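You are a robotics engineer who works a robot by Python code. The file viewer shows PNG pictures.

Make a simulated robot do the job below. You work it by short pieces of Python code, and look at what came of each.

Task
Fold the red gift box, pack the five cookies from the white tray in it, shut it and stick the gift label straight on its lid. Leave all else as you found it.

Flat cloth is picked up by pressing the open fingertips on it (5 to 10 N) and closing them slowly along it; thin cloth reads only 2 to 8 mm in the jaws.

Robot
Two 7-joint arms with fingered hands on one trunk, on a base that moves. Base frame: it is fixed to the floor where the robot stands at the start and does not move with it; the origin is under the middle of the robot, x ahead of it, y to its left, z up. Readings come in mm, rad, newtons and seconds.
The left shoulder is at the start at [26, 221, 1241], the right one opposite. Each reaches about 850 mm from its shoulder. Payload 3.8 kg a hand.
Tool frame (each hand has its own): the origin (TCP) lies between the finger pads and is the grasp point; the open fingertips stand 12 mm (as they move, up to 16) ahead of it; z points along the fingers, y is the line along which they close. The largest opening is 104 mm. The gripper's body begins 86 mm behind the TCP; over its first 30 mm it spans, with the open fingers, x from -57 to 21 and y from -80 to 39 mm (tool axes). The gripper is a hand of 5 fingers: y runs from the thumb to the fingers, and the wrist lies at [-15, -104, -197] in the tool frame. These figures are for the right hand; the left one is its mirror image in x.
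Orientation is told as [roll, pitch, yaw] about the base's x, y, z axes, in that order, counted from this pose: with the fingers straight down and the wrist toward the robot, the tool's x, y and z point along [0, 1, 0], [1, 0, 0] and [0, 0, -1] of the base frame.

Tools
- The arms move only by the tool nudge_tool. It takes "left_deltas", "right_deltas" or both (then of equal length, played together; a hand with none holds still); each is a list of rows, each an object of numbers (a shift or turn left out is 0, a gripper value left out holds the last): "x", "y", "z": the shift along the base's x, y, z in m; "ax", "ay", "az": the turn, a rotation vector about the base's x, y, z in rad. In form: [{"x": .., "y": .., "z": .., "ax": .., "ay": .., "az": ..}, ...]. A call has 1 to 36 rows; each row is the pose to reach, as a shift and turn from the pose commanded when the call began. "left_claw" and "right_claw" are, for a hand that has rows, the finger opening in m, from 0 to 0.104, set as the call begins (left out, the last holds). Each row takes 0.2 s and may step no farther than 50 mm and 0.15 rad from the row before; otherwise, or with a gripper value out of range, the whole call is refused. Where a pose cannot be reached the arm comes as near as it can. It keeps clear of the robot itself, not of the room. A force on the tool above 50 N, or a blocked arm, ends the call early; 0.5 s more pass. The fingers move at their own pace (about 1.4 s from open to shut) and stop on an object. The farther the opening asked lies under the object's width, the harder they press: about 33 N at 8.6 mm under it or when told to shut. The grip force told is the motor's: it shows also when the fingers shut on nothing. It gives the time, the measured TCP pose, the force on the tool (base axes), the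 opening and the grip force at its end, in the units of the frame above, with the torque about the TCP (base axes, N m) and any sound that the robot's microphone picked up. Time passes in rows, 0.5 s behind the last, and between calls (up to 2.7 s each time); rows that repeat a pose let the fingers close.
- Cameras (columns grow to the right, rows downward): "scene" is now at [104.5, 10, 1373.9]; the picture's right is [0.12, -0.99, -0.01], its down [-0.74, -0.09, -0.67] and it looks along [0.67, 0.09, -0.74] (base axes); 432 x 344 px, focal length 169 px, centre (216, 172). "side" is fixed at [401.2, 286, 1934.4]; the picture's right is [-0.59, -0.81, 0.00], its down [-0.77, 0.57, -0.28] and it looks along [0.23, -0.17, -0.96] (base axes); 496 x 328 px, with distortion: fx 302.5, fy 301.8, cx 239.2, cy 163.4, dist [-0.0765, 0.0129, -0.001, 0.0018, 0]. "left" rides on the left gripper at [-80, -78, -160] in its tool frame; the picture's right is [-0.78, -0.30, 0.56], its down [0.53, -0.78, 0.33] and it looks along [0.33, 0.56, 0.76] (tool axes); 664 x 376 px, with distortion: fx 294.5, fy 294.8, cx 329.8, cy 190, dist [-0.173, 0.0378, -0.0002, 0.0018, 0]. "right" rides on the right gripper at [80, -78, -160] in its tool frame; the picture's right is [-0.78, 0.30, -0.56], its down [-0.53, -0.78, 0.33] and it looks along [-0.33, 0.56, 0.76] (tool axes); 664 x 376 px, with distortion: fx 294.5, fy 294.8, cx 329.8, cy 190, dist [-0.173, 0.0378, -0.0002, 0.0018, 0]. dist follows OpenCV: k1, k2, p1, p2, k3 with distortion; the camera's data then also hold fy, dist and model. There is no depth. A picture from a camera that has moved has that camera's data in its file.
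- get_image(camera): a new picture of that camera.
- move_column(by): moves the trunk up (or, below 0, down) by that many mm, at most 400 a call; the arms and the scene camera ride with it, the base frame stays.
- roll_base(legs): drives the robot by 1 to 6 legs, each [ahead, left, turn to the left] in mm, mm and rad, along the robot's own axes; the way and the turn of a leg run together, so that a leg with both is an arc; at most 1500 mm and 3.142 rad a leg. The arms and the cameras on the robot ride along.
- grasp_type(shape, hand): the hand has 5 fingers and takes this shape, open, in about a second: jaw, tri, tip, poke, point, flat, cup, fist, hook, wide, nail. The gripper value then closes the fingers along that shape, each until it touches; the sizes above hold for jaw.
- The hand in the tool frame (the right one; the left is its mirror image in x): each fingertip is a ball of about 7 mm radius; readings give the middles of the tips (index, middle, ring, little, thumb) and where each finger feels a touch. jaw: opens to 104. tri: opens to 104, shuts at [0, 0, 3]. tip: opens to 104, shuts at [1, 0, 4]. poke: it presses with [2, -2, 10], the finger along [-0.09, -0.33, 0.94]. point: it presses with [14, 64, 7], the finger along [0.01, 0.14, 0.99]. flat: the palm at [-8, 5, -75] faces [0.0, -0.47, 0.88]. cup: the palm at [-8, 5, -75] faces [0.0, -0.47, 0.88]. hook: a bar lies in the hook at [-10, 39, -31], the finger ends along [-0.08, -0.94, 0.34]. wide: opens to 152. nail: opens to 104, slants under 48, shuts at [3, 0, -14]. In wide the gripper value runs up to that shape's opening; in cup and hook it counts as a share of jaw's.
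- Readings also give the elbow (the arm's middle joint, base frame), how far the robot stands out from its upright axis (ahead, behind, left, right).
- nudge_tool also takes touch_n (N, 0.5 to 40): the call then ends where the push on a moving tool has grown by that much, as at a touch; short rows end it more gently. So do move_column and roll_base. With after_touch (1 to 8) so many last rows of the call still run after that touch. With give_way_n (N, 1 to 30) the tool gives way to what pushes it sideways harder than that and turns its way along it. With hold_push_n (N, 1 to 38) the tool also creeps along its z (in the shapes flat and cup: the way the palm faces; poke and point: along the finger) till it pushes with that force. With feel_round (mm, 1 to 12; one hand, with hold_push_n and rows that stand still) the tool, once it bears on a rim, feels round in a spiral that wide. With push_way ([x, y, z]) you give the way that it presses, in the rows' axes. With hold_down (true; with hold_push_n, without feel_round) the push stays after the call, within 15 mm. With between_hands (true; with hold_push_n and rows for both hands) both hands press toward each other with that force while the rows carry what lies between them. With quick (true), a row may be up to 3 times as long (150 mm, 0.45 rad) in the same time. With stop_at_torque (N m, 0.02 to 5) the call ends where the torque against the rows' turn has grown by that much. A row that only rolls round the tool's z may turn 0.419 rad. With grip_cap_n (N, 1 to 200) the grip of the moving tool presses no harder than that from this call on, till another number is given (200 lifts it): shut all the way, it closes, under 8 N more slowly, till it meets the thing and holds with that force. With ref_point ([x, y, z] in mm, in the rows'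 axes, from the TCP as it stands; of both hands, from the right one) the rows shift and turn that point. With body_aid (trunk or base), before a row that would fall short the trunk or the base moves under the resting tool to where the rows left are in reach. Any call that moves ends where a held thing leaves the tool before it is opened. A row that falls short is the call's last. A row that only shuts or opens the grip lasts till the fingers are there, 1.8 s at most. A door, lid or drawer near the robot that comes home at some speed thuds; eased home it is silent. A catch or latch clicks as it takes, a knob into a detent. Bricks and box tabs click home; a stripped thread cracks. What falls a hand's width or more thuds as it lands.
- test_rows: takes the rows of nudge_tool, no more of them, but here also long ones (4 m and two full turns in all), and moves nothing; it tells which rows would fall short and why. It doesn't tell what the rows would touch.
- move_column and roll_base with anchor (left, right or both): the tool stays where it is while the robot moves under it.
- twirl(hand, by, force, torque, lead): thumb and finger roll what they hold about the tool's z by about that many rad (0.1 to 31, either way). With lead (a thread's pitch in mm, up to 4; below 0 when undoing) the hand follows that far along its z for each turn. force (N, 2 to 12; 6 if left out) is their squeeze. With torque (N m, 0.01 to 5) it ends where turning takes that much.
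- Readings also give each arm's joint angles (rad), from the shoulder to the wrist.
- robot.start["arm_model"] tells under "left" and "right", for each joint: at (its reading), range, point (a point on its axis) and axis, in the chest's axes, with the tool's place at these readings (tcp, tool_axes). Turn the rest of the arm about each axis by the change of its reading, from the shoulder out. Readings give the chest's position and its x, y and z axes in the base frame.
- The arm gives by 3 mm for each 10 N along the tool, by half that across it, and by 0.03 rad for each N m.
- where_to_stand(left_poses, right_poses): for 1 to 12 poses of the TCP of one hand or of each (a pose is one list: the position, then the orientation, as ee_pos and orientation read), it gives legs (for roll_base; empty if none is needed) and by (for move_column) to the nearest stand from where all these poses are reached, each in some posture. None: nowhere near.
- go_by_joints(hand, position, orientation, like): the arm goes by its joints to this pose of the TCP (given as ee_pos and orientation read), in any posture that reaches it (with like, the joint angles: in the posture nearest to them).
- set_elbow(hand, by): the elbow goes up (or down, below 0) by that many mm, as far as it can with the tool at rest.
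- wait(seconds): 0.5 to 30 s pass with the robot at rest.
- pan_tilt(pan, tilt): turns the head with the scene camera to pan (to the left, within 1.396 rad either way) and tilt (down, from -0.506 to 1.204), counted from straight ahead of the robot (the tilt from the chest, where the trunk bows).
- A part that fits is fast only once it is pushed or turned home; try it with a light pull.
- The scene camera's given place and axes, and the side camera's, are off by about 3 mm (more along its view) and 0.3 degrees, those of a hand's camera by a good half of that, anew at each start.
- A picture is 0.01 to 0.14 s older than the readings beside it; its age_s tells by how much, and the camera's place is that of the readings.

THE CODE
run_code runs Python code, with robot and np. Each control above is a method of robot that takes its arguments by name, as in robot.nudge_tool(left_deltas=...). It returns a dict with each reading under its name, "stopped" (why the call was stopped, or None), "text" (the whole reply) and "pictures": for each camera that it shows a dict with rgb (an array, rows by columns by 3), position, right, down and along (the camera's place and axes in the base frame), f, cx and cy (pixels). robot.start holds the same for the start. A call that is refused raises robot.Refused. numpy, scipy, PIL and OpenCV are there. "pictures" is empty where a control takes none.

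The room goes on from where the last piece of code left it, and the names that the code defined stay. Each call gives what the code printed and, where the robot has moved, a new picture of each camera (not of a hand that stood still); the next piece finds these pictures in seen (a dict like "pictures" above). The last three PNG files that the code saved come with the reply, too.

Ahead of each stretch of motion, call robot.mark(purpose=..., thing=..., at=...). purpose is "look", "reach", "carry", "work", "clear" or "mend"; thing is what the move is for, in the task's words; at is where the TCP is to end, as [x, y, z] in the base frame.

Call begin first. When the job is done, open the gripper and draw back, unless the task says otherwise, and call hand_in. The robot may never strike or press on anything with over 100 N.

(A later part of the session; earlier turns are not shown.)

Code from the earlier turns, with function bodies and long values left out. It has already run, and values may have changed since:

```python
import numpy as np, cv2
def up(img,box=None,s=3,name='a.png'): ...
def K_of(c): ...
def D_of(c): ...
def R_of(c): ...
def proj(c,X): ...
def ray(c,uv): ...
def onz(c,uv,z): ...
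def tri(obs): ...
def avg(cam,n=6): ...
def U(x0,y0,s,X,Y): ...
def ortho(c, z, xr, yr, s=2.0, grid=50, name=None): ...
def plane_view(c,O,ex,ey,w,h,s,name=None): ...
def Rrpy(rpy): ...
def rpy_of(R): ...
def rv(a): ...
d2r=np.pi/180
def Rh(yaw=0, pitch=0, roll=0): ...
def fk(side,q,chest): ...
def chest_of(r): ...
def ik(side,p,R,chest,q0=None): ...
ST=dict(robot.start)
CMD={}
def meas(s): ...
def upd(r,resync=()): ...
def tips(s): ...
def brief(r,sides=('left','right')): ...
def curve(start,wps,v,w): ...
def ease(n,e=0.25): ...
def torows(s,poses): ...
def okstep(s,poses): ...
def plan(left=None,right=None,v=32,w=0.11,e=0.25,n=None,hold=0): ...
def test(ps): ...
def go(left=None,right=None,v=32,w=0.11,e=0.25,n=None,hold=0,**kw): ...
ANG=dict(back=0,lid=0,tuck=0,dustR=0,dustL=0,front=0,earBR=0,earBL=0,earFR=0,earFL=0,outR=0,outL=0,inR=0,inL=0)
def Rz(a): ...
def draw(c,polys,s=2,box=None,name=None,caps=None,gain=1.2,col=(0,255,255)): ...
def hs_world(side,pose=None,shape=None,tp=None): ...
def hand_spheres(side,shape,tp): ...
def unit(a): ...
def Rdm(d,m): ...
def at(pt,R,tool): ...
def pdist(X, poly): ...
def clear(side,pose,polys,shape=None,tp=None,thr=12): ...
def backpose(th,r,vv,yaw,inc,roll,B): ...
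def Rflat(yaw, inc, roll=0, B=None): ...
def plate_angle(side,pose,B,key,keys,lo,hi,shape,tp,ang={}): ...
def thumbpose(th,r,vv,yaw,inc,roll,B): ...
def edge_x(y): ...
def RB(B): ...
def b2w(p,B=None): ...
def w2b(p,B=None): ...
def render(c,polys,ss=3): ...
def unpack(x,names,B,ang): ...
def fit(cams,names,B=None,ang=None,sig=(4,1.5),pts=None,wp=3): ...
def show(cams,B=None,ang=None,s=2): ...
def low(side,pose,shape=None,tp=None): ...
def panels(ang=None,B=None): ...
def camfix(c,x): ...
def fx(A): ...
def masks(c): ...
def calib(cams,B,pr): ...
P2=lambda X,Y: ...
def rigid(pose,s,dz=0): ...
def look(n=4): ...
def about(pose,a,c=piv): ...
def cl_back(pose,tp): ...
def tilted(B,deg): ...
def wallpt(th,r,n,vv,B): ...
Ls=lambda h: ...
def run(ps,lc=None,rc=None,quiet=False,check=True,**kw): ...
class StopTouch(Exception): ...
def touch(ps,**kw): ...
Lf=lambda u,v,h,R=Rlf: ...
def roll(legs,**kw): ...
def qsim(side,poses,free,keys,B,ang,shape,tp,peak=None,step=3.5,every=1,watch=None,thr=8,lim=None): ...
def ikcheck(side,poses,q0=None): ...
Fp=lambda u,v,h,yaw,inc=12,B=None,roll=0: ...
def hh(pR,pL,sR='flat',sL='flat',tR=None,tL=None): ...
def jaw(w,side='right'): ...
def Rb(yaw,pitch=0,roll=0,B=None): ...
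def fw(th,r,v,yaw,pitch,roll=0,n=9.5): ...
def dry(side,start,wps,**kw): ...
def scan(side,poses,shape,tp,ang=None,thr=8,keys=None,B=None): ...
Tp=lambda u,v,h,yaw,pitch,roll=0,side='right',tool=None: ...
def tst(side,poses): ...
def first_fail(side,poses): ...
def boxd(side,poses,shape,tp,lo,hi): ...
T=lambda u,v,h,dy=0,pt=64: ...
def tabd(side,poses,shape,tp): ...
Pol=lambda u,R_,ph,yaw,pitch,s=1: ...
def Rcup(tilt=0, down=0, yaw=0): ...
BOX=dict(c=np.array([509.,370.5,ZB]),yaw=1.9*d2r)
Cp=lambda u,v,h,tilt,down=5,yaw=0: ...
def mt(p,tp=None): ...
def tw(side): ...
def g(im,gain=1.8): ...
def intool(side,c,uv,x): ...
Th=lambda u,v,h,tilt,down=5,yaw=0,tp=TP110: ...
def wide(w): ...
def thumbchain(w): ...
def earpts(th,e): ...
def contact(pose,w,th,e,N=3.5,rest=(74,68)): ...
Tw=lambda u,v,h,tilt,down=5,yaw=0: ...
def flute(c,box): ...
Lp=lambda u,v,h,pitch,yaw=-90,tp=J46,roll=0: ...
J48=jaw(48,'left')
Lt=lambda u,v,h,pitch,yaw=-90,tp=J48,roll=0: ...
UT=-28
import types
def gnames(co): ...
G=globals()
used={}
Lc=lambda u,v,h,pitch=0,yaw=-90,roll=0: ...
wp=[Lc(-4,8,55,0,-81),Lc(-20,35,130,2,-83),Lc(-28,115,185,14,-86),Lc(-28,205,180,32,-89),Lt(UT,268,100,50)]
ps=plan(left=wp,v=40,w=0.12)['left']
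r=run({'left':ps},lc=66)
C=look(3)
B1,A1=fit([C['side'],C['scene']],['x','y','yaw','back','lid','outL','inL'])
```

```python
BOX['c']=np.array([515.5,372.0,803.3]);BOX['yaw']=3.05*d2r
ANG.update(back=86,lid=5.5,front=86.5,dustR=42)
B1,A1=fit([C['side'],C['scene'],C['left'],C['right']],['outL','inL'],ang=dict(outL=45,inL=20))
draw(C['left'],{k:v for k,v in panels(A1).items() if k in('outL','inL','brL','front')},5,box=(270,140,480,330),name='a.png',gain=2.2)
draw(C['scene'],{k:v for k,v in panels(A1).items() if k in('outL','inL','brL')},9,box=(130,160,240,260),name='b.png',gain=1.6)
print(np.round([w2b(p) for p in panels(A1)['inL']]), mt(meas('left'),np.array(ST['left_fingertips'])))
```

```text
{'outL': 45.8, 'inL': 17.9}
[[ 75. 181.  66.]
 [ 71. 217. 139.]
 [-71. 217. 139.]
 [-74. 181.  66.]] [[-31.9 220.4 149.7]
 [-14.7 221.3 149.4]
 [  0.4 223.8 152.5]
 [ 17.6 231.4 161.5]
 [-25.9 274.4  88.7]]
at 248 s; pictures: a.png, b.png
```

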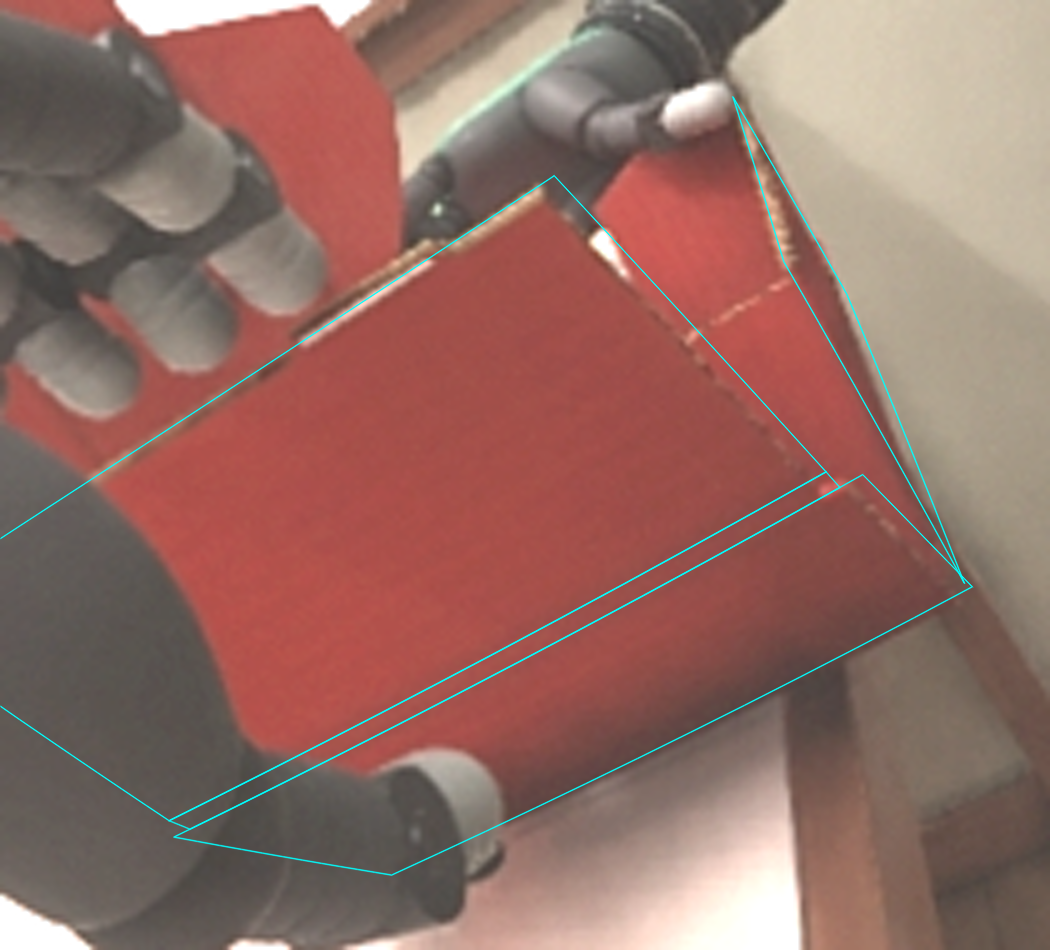

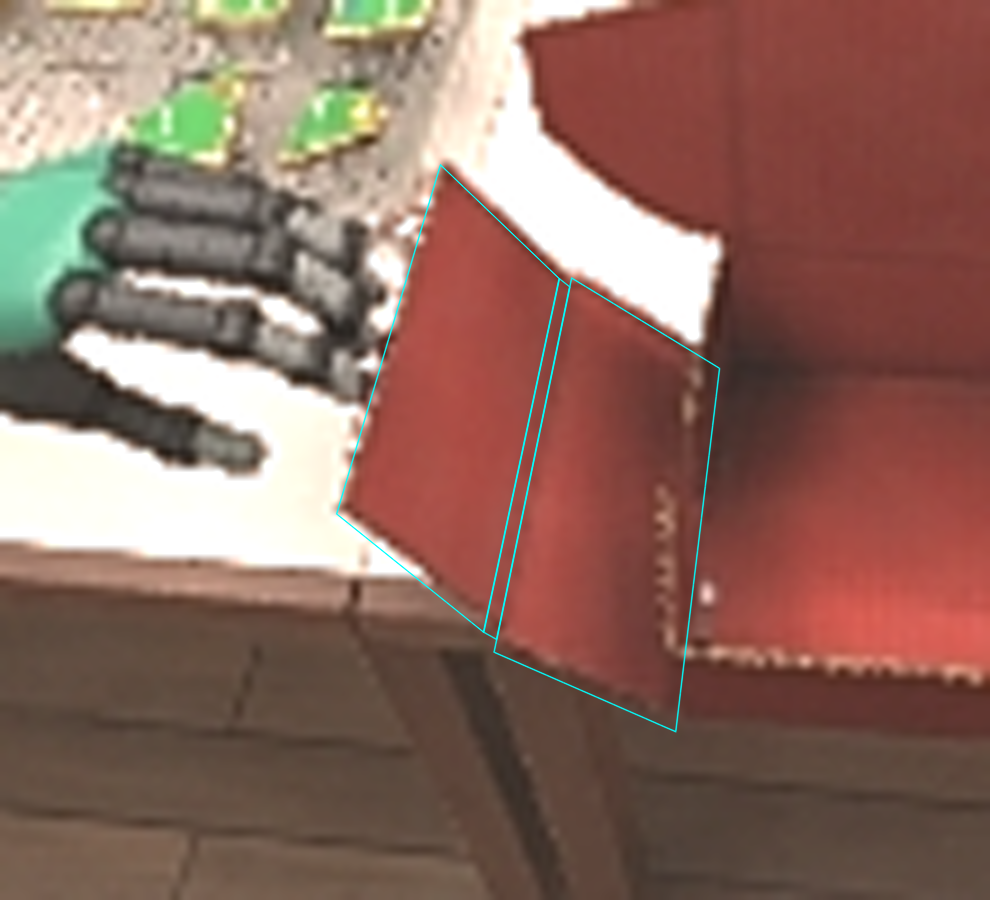

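```python
ANG.update(outL=46,inL=18)
wp=[Lt(UT,*a) for a in [(281,86,52),(274,65,54),(254,53,55),(232,53,55),(205,62,55),(178,69,55),(152,72,55),(130,71,52)]]
ps=plan(left=wp,v=20,w=0.11,e=0.15)['left'];print(len(ps))
o,rest=qsim('left',ps,['outL','inL'],['outL','brL','inL'],BOX,{},'jaw',J48,lim={'outL':91},peak={'outL':104,'inL':45},every=1,thr=8)
robot.mark(purpose='work',thing='red gift box',at=np.round(ps[-1][0]).tolist())
r=run({'left':ps},lc=48,grip_cap_n=15)
brief(r,['right'])
print(mt(meas('left'),np.array(ST['left_fingertips'])), tw('left'),tw('right'))
C=look(3)
B1,A1=fit([C['side'],C['scene']],['x','y','yaw','back','lid','outL','inL'],ang=dict(outL=88,inL=55))
show(C,B1,A1)
```

```text
11
0 {'outL': 46, 'inL': 18} {} low 88
1 {'outL': 46, 'inL': 18} {} low 72
2 {'outL': 46, 'inL': 18} {} low 55
3 {'outL': 46, 'inL': 18} {'inL': (3, 20)} low 47
4 {'outL': 51, 'inL': 21} {'inL': (1, 24)} low 47
5 {'outL': 58, 'inL': 26} {'inL': (1, 24)} low 53
6 {'outL': 66, 'inL': 31} {'inL': (1, 24)} low 59
7 {'outL': 74, 'inL': 37} {'inL': (1, 24)} low 64
8 {'outL': 80, 'inL': 44} {'inL': (1, 24)} low 66
9 {'outL': 80, 'inL': 65} {'outL': (1, 69), 'brL': (6, 69), 'inL': (1, 24)} low 66
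10 {'outL': 87, 'inL': 60} {'earFL': (7, 69), 'outL': (1, 69), 'inL': (1, 24)} low 65
t 250.7 stopped: None
  left pos [482.9 483.5 893.6] rpy [-0.002, -0.905, -1.517] F [-0.7, 3.2, 2.0] M [-0.12, -0.05, 0.06] w 47.5 g 0.2 cmd-meas [-1.34 -0.85  7.48]
   | left_touch: [-, [11.6, 28.5, 11.1], -, -, -]
   | right_touch: [[8.2, 75.4, -18.9], -, -, -, [-5.8, -92.3, -16.5]]
   | left joints allow a turn about the tool's z of: [1.92, -1.047]
t 250.7 stopped: None
  right pos [527.2 282.4 887.1] rpy [1.326, -0.022, 0.026] F [-0.1, -1.5, 4.4] M [-0.1, 0.42, 0.06] w 152.1 g 0.0 cmd-meas [-0.15  1.   -1.57]
   | left_touch: [-, [11.6, 28.5, 11.1], -, -, -]
   | right_touch: [[8.2, 75.4, -18.9], -, -, -, [-5.8, -92.3, -16.5]]
   | left joints allow a turn about the tool's z of: [1.92, -1.047]
[[-32.5  89.  112.4]
 [-14.7  91.4 111.5]
 [  0.5  92.6 115.3]
 [ 15.2 101.6 124. ]
 [-26.1 130.3  63.7]] [None, [-15.0, 86.7, 105.8], None, None, None] [[81.5, -108.5, 98.0], None, None, None, [-85.8, -105.0, 80.1]]
{'x': 517.9, 'y': 370.0, 'yaw': 2.8, 'back': 85.4, 'lid': 6.4, 'outL': 107.0, 'inL': 55.0}
at 251 s; pictures: scene, left, side, left_o.png, right_o.png, fixed_o.png
```

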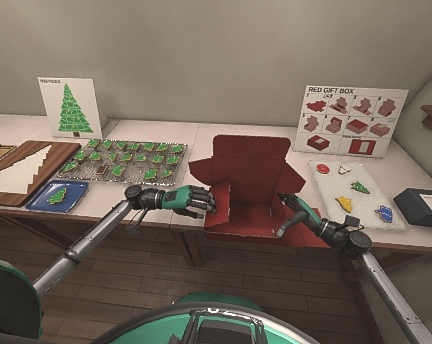

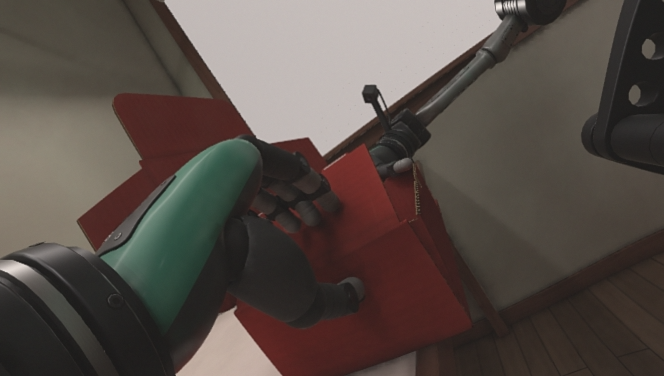

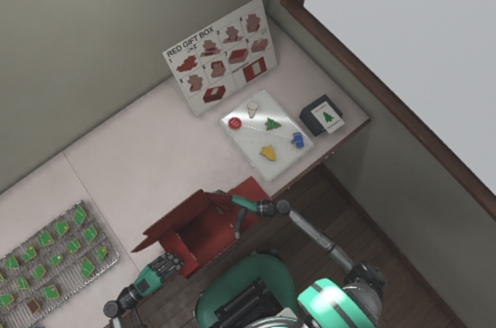

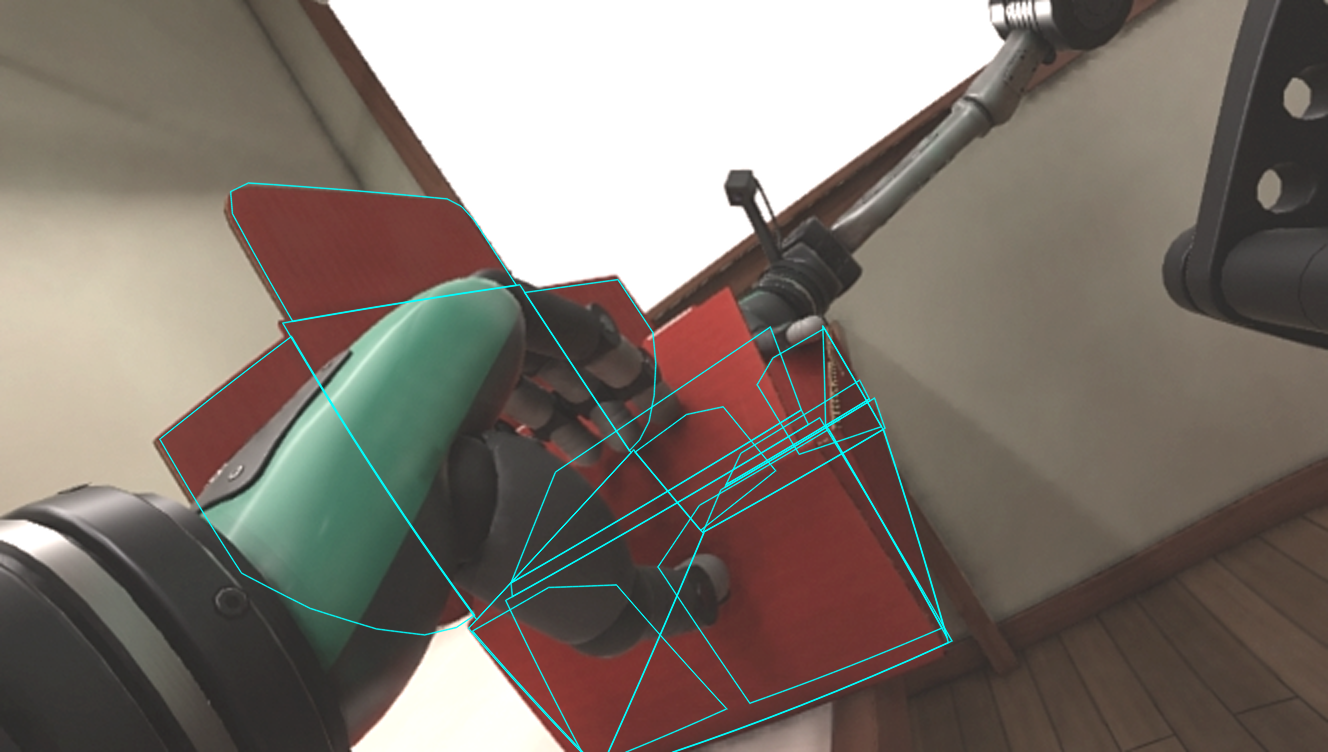

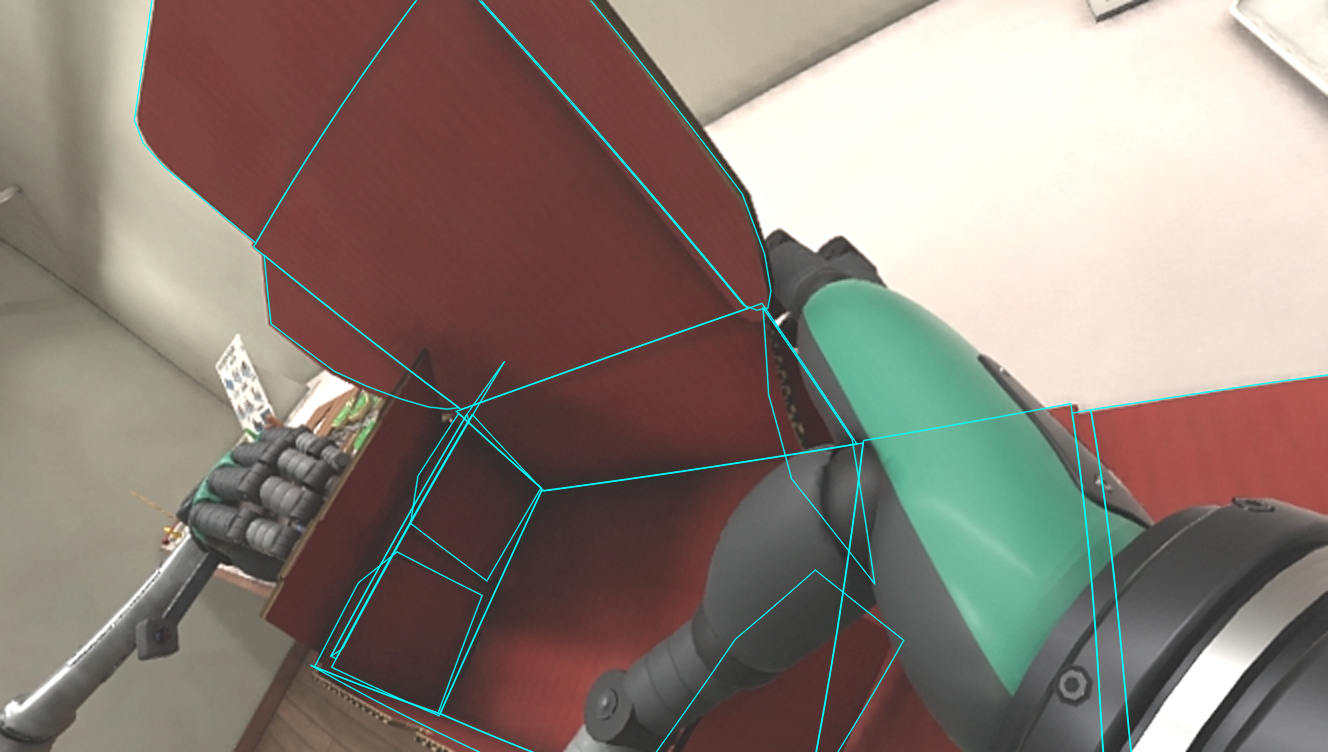

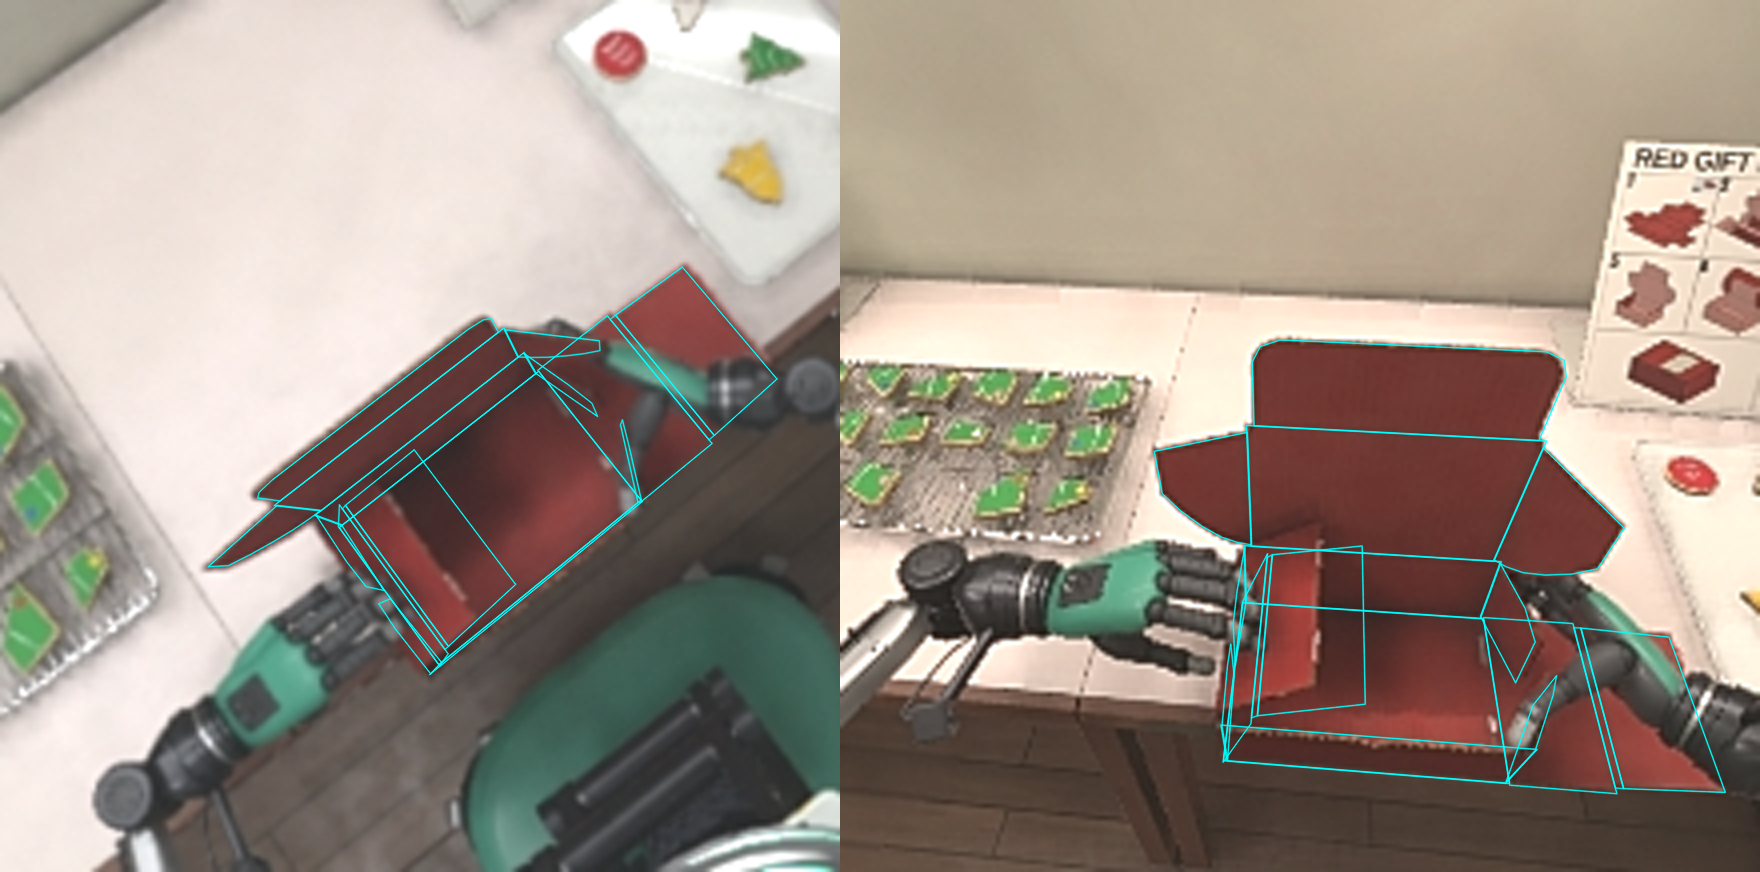

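```python
B1,A1=fit([C['side'],C['scene'],C['left'],C['right']],['x','y','yaw'],B={'c':np.array([517.,370.5,803.3]),'yaw':2.8*d2r},ang=dict(outL=90,inL=52,back=85.5,lid=6.3))
for i_ in (46,52,58):
    pl=panels({**A1,'inL':i_},B1);print(i_,np.round((proj(C['scene'],pl['inL'][1:3])-[190,165]+.5)*12).tolist(),np.round((proj(C['right'],pl['inL'][1:3])-[100,160]+.5)*5).tolist())
draw(C['left'],{k:v for k,v in panels(A1,B1).items() if k in('outL','inL','brL','front')},5,box=(290,130,500,376),name='a.png',gain=2.2)
draw(C['scene'],{k:v for k,v in panels(A1,B1).items() if k in('outL','inL','brL','front','back')},12,box=(190,165,300,250),name='b.png',gain=1.8)
draw(C['right'],{k:v for k,v in panels(A1,B1).items() if k in('outL','inL','brL')},5,box=(100,160,310,376),name='c.png',gain=2.6)
print(ST['chest position'],ST['left_joint angles'],CMD['left'][0],meas('left')[0])
```

```text
{'x': 517.7, 'y': 371.2, 'yaw': 2.7}
46 [[448.0, 166.0], [423.0, 646.0]] [[511.0, 45.0], [79.0, 683.0]]
52 [[469.0, 183.0], [448.0, 662.0]] [[548.0, 58.0], [121.0, 705.0]]
58 [[486.0, 200.0], [469.0, 678.0]] [[586.0, 75.0], [166.0, 729.0]]
[110.4, 408.8, 1242.7] [0.051, 0.597, -0.321, 1.662, 2.155, -1.211, -1.677] [481.56 482.65 901.08] [482.9 483.5 893.6]
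at 251 s; pictures: a.png, b.png, c.png
```

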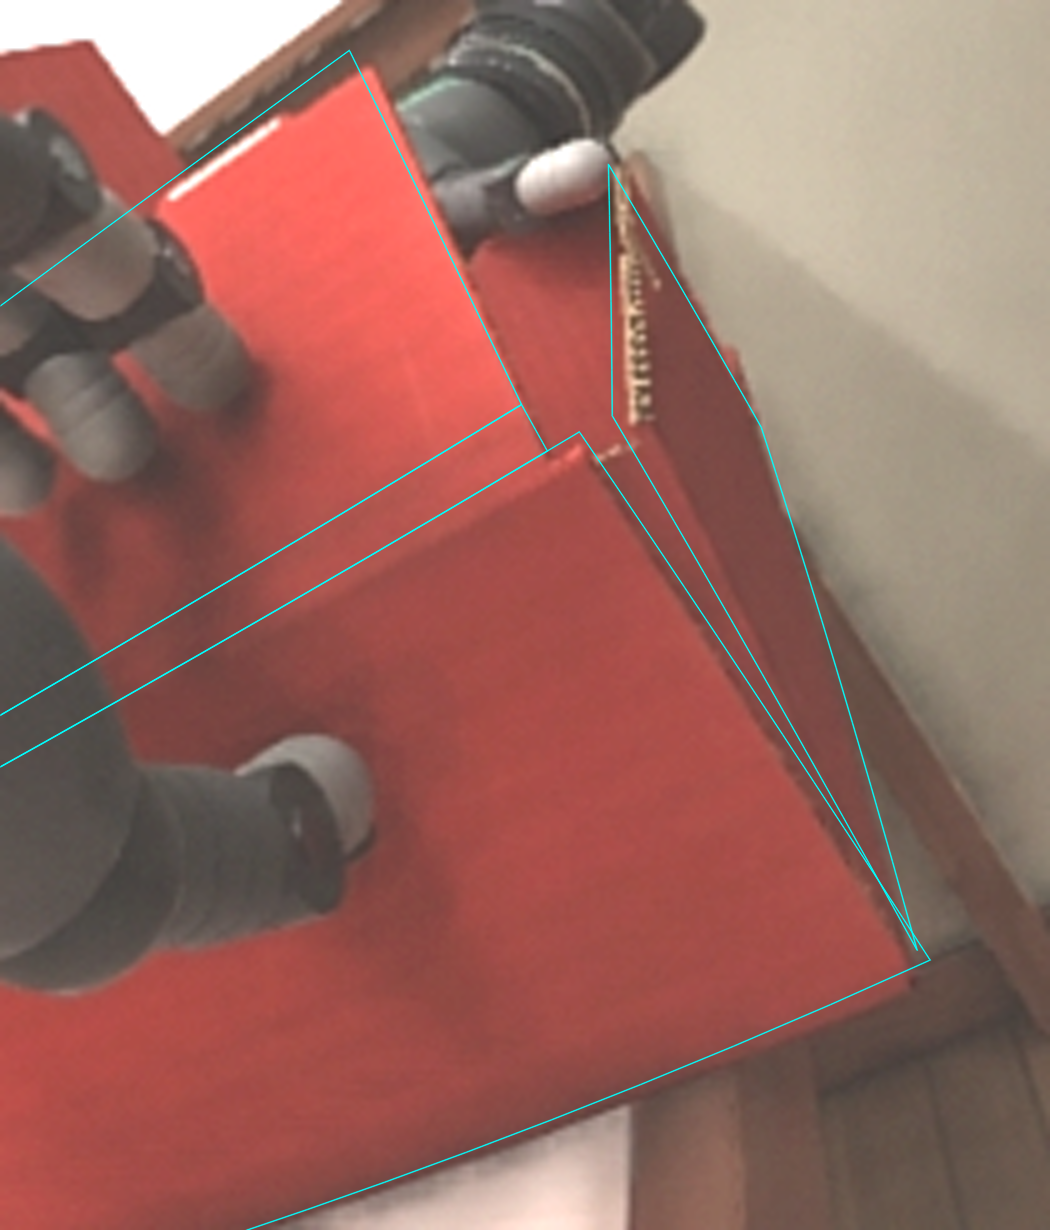

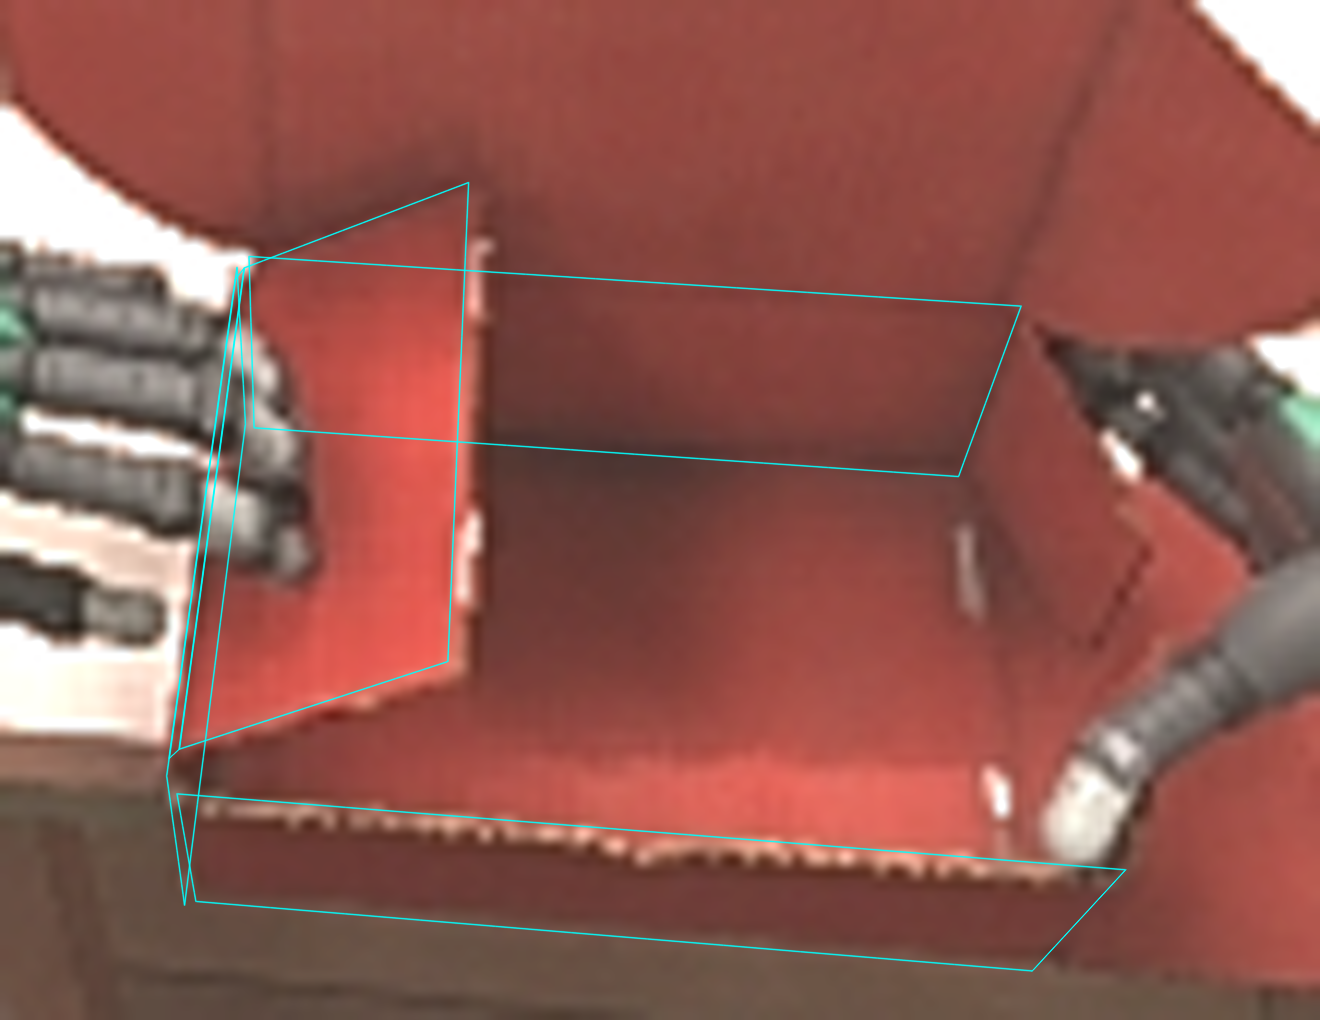

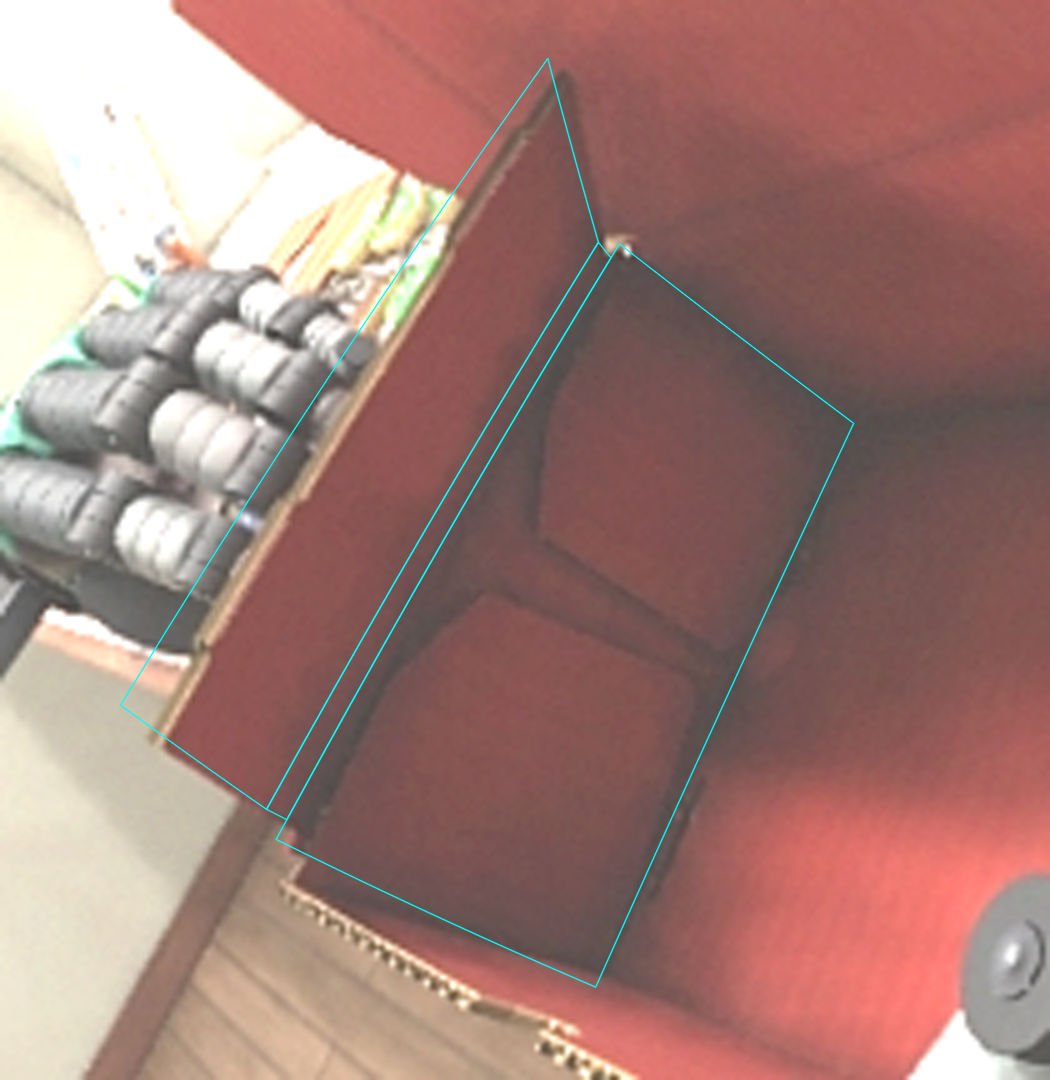

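```python
BOX['c']=np.array([517.3,371.0,803.3]);BOX['yaw']=2.75*d2r
CMD['left']=(CMD['left'][0]-[0,0,5],CMD['left'][1])
wp=[Lt(UT,*a) for a in [(129,68,44),(127.5,69,35),(127,68,24),(126.5,62,12),(126.5,52,2)]]
ps=plan(left=wp,v=16,w=0.11,e=0.15)['left'];print(len(ps))
scan('left',ps,'jaw',J48,thr=15,keys=['lid','back','dustL','front','tuck'])
robot.mark(purpose='work',thing='red gift box',at=np.round(ps[-1][0]).tolist())
r=run({'left':ps})
brief(r,['right'])
print(mt(meas('left'),np.array(ST['left_fingertips'])), tw('left'),tw('right'))
C=look(3)
B1,A1=fit([C['side'],C['scene']],['x','y','yaw','back','lid'],ang=dict(outL=90,inL=136))
show(C,B1,A1)
```

```text
9
t 253.2 stopped: None
  left pos [483.9 465.  856.2] rpy [0.001, -0.03, -1.519] F [-1.0, -0.8, 2.2] M [-0.06, -0.01, -0.03] w 48.5 g 0.0 cmd-meas [ 0.89 -0.84  2.75]
   | left_touch: [-, [14.6, 29.6, 12.8], -, -, -]
   | right_touch: [-, -, -, -, [-5.1, -92.6, -16.5]]
   | left joints allow a turn about the tool's z of: [2.793, -2.618]
t 253.2 stopped: None
  right pos [528.4 281.6 886.4] rpy [1.324, -0.026, 0.028] F [0.3, -1.0, 3.3] M [-0.02, 0.31, 0.0] w 152.1 g 0.1 cmd-meas [-1.35  1.8  -0.87]
   | left_touch: [-, [14.6, 29.6, 12.8], -, -, -]
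   | right_touch: [-, -, -, -, [-5.1, -92.6, -16.5]]
   | left joints allow a turn about the tool's z of: [2.793, -2.618]
[[-34.2  63.5  49.1]
 [-17.   63.7  49.7]
 [ -1.6  63.3  53.3]
 [ 13.1  62.4  65.8]
 [-28.5 127.   49.1]] [None, [-14.1, 65.6, 41.0], None, None, None] [None, None, None, None, [-86.1, -105.2, 79.8]]
{'x': 521.8, 'y': 371.1, 'yaw': 2.3, 'back': 86.2, 'lid': 7.6}
at 253 s; pictures: scene, left, side, left_o.png, right_o.png, fixed_o.png
```

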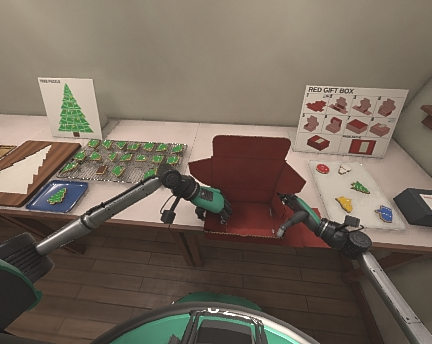

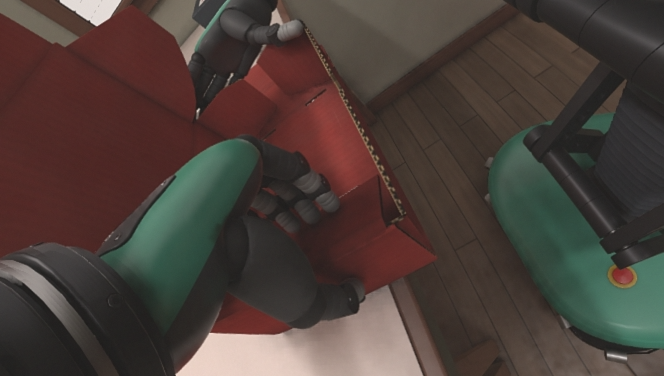

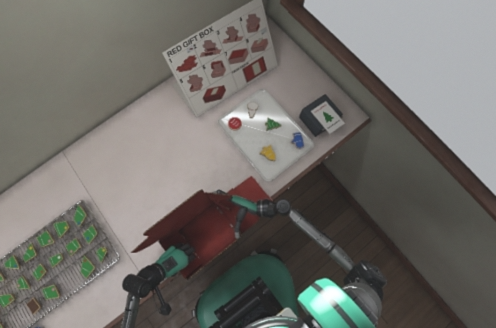

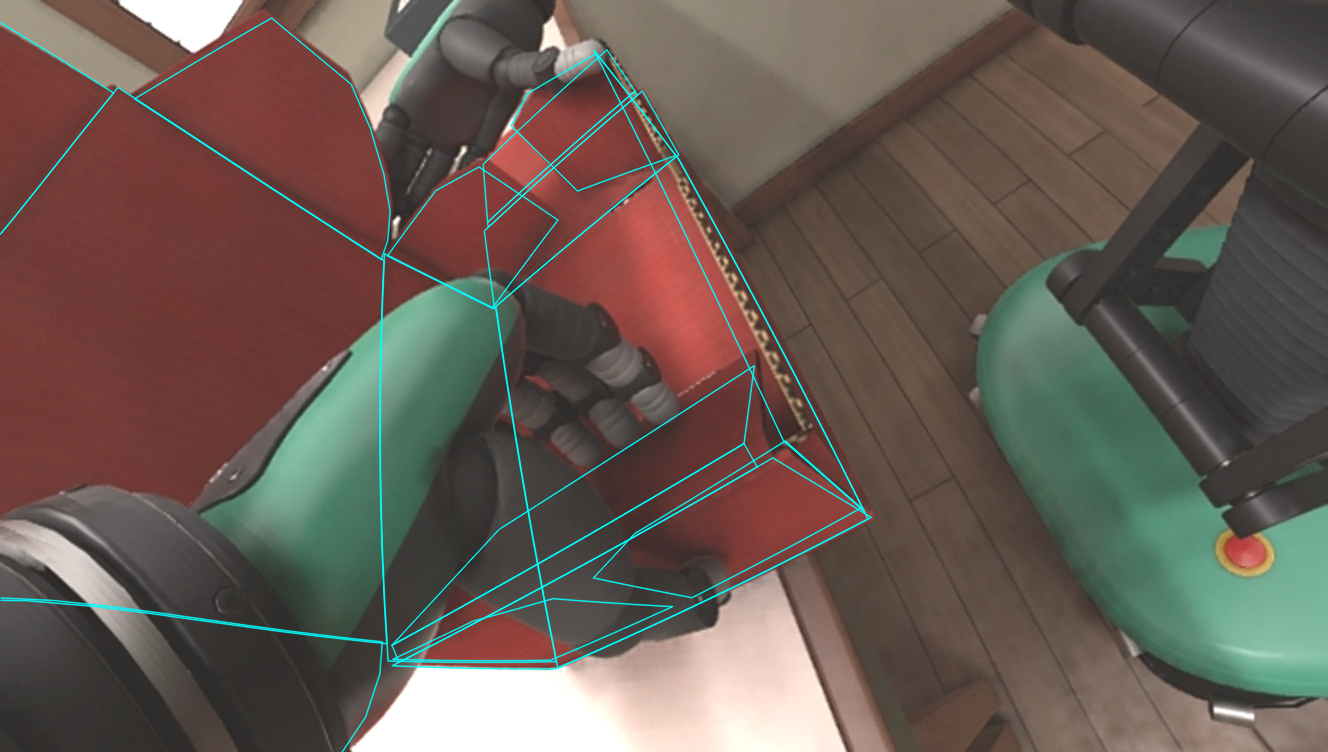

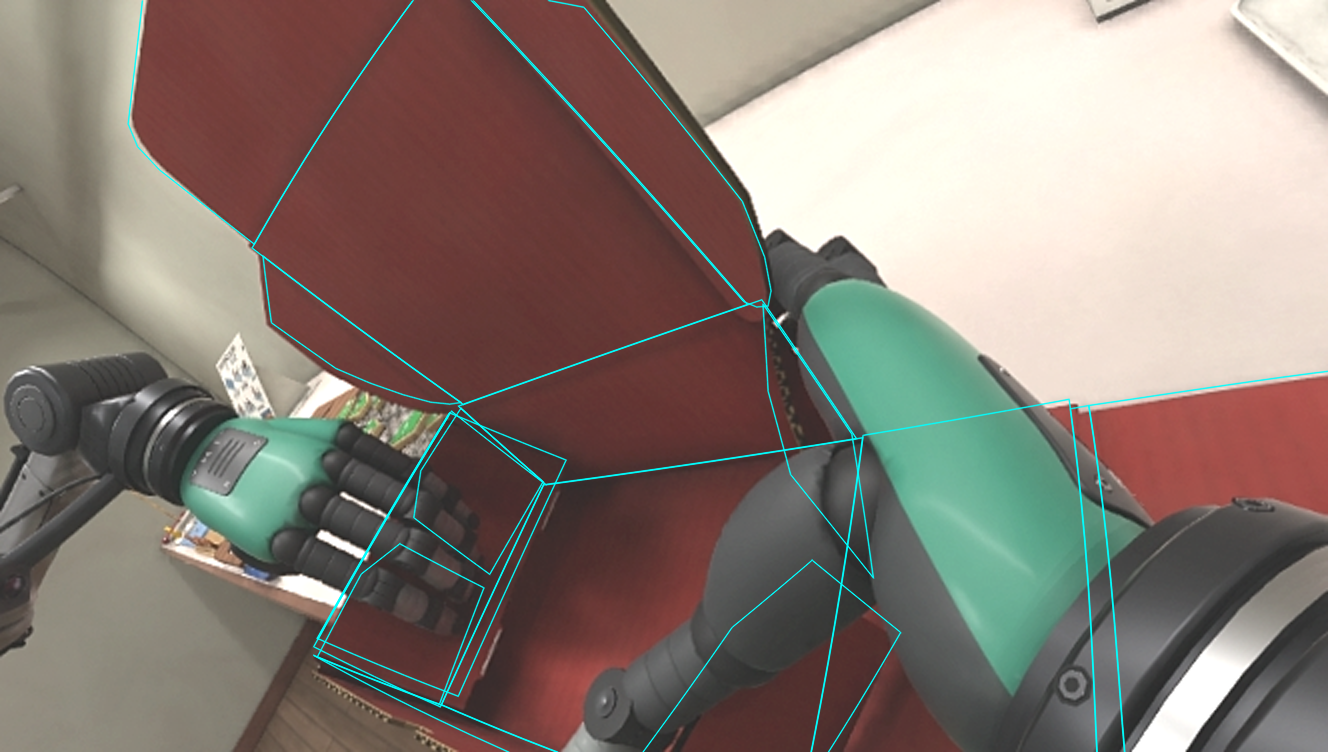

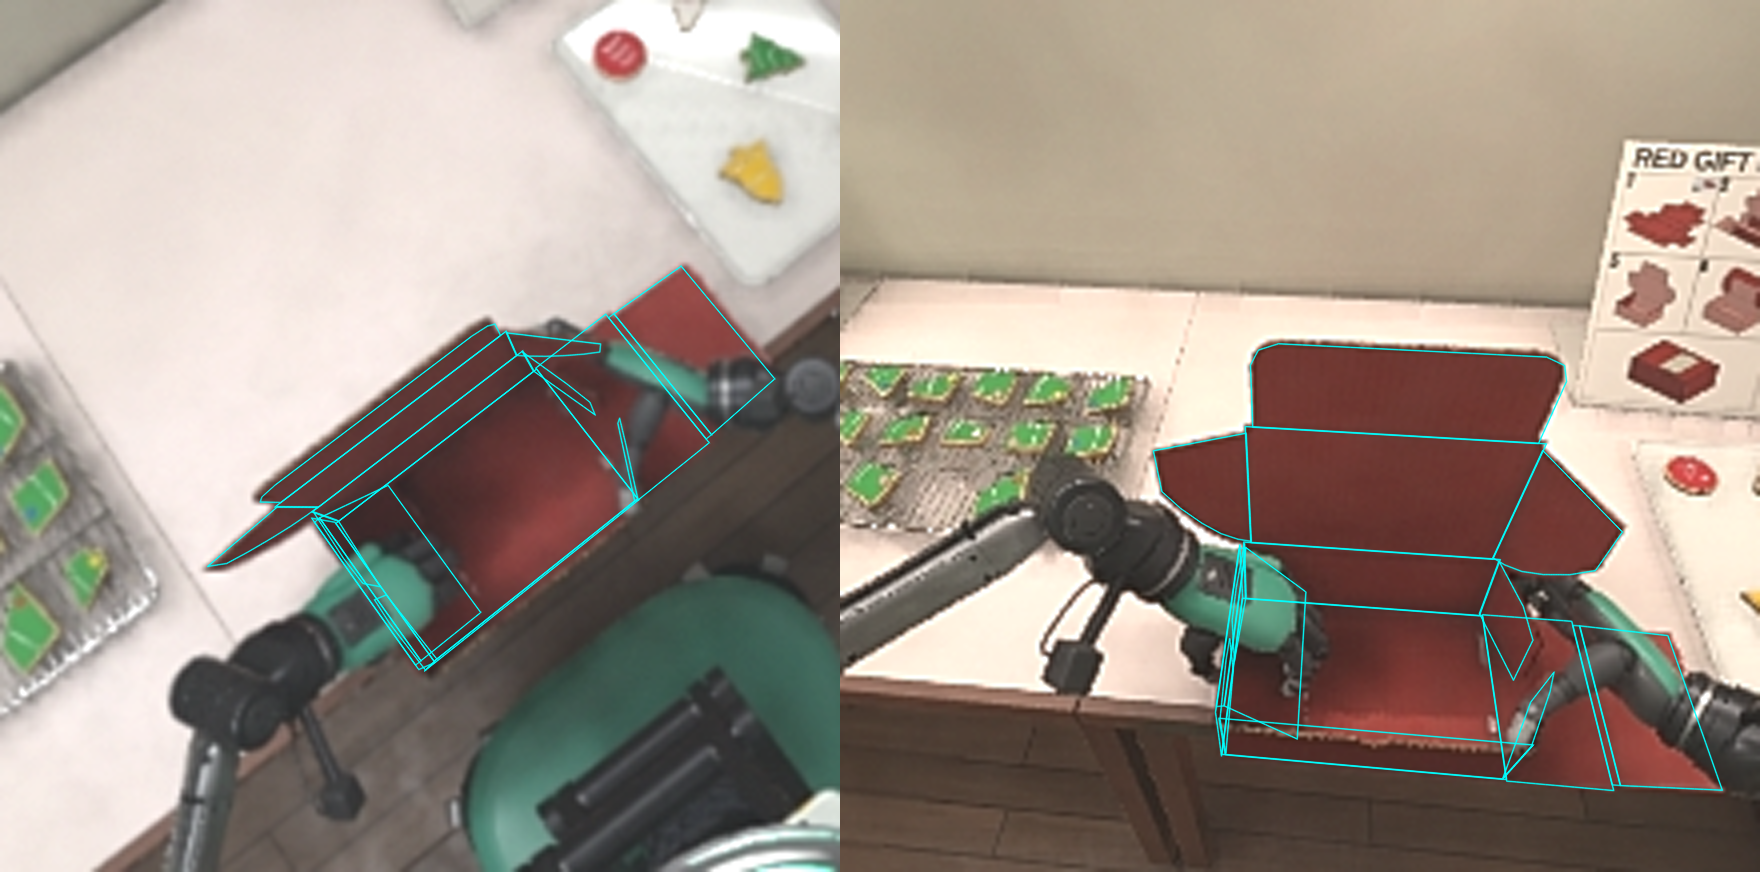

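```python
ev=np.array([-np.sin(BOX['yaw']),np.cos(BOX['yaw']),0]);pc,Rc=CMD['left']
rows=[(pc+ev*d_,Rb(-90,pt_)) for d_,pt_ in [(7.5,1.3),(14.5,0.6),(18.5,0),(19,0),(19,0)]]
robot.mark(purpose='work',thing='red gift box',at=np.round(rows[-1][0]).tolist())
r=run({'left':rows},lc=0,grip_cap_n=15)
print(r['text'][:300]);print([l for l in r['text'].split('\n') if 'sound' in l.lower() or 'click' in l.lower()])
brief(r,['right'])
print(mt(meas('left'),np.array(ST['left_fingertips'])), tw('left'),tw('right'))
C=look(3)
B1,A1=fit([C['side'],C['scene']],['x','y','yaw','back','lid'],ang=dict(outL=90,inL=180))
show(C,B1,A1)
```

```text
t 254.7 stopped: None
  left pos [482.8 482.9 856.2] rpy [0.001, 0.006, -1.525] F [-0.6, -2.6, 0.3] M [-0.04, 0.02, -0.02] w 34.4 g 4.6 cmd-meas [1.08 0.23 2.75]
   | left_touch: [[-6.1, 20.5, 7.0], [10.9, 20.7, 6.4], -, -, [0.1, -13.5, 2.4]]
   | right_touch: [-, -, -, -, [-5.1, -91.6, -15.9]]
   | left joints allow a turn about the tool's z of: [2.793, -2.618]
clock: 254.7
left_ee_pos: [482.8, 482.9, 856.2]
left_orientation: [0.001, 0.006, -1.525]
left_ft_force: [-0.6, -2.6, 0.3]
left_moment: [-0.04, 0.02, -0.02]
left_grip_width: 34.4
left_grasp_force: 4.6
left_shape: jaw
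left_fingertips: [[-6.3, 24.4, 3.7], [12.0, 26.3, 4.8], [27.4, 25.0, -0.1], [43.5, 2
[]
t 254.7 stopped: None
  right pos [527.7 283.5 887.4] rpy [1.324, -0.029, 0.025] F [0.1, 1.1, 3.6] M [-0.09, 0.29, -0.12] w 152.1 g 0.0 cmd-meas [-0.65 -0.1  -1.87]
   | left_touch: [[-6.1, 20.5, 7.0], [10.9, 20.7, 6.4], -, -, [0.1, -13.5, 2.4]]
   | right_touch: [-, -, -, -, [-5.1, -91.6, -15.9]]
   | left joints allow a turn about the tool's z of: [2.793, -2.618]
[[-35.4  89.1  49. ]
 [-17.1  87.1  48. ]
 [ -1.7  88.4  52.9]
 [ 14.3  90.4  64.7]
 [-29.2 134.3  50.9]] [[-35.2, 93.0, 45.8], [-18.2, 92.7, 46.4], None, None, [-29.0, 126.9, 50.6]] [None, None, None, None, [-85.7, -102.5, 80.4]]
{'x': 521.7, 'y': 378.9, 'yaw': 2.4, 'back': 87.9, 'lid': 2.9}
at 256 s; pictures: scene, left, side, left_o.png, right_o.png, fixed_o.png
```

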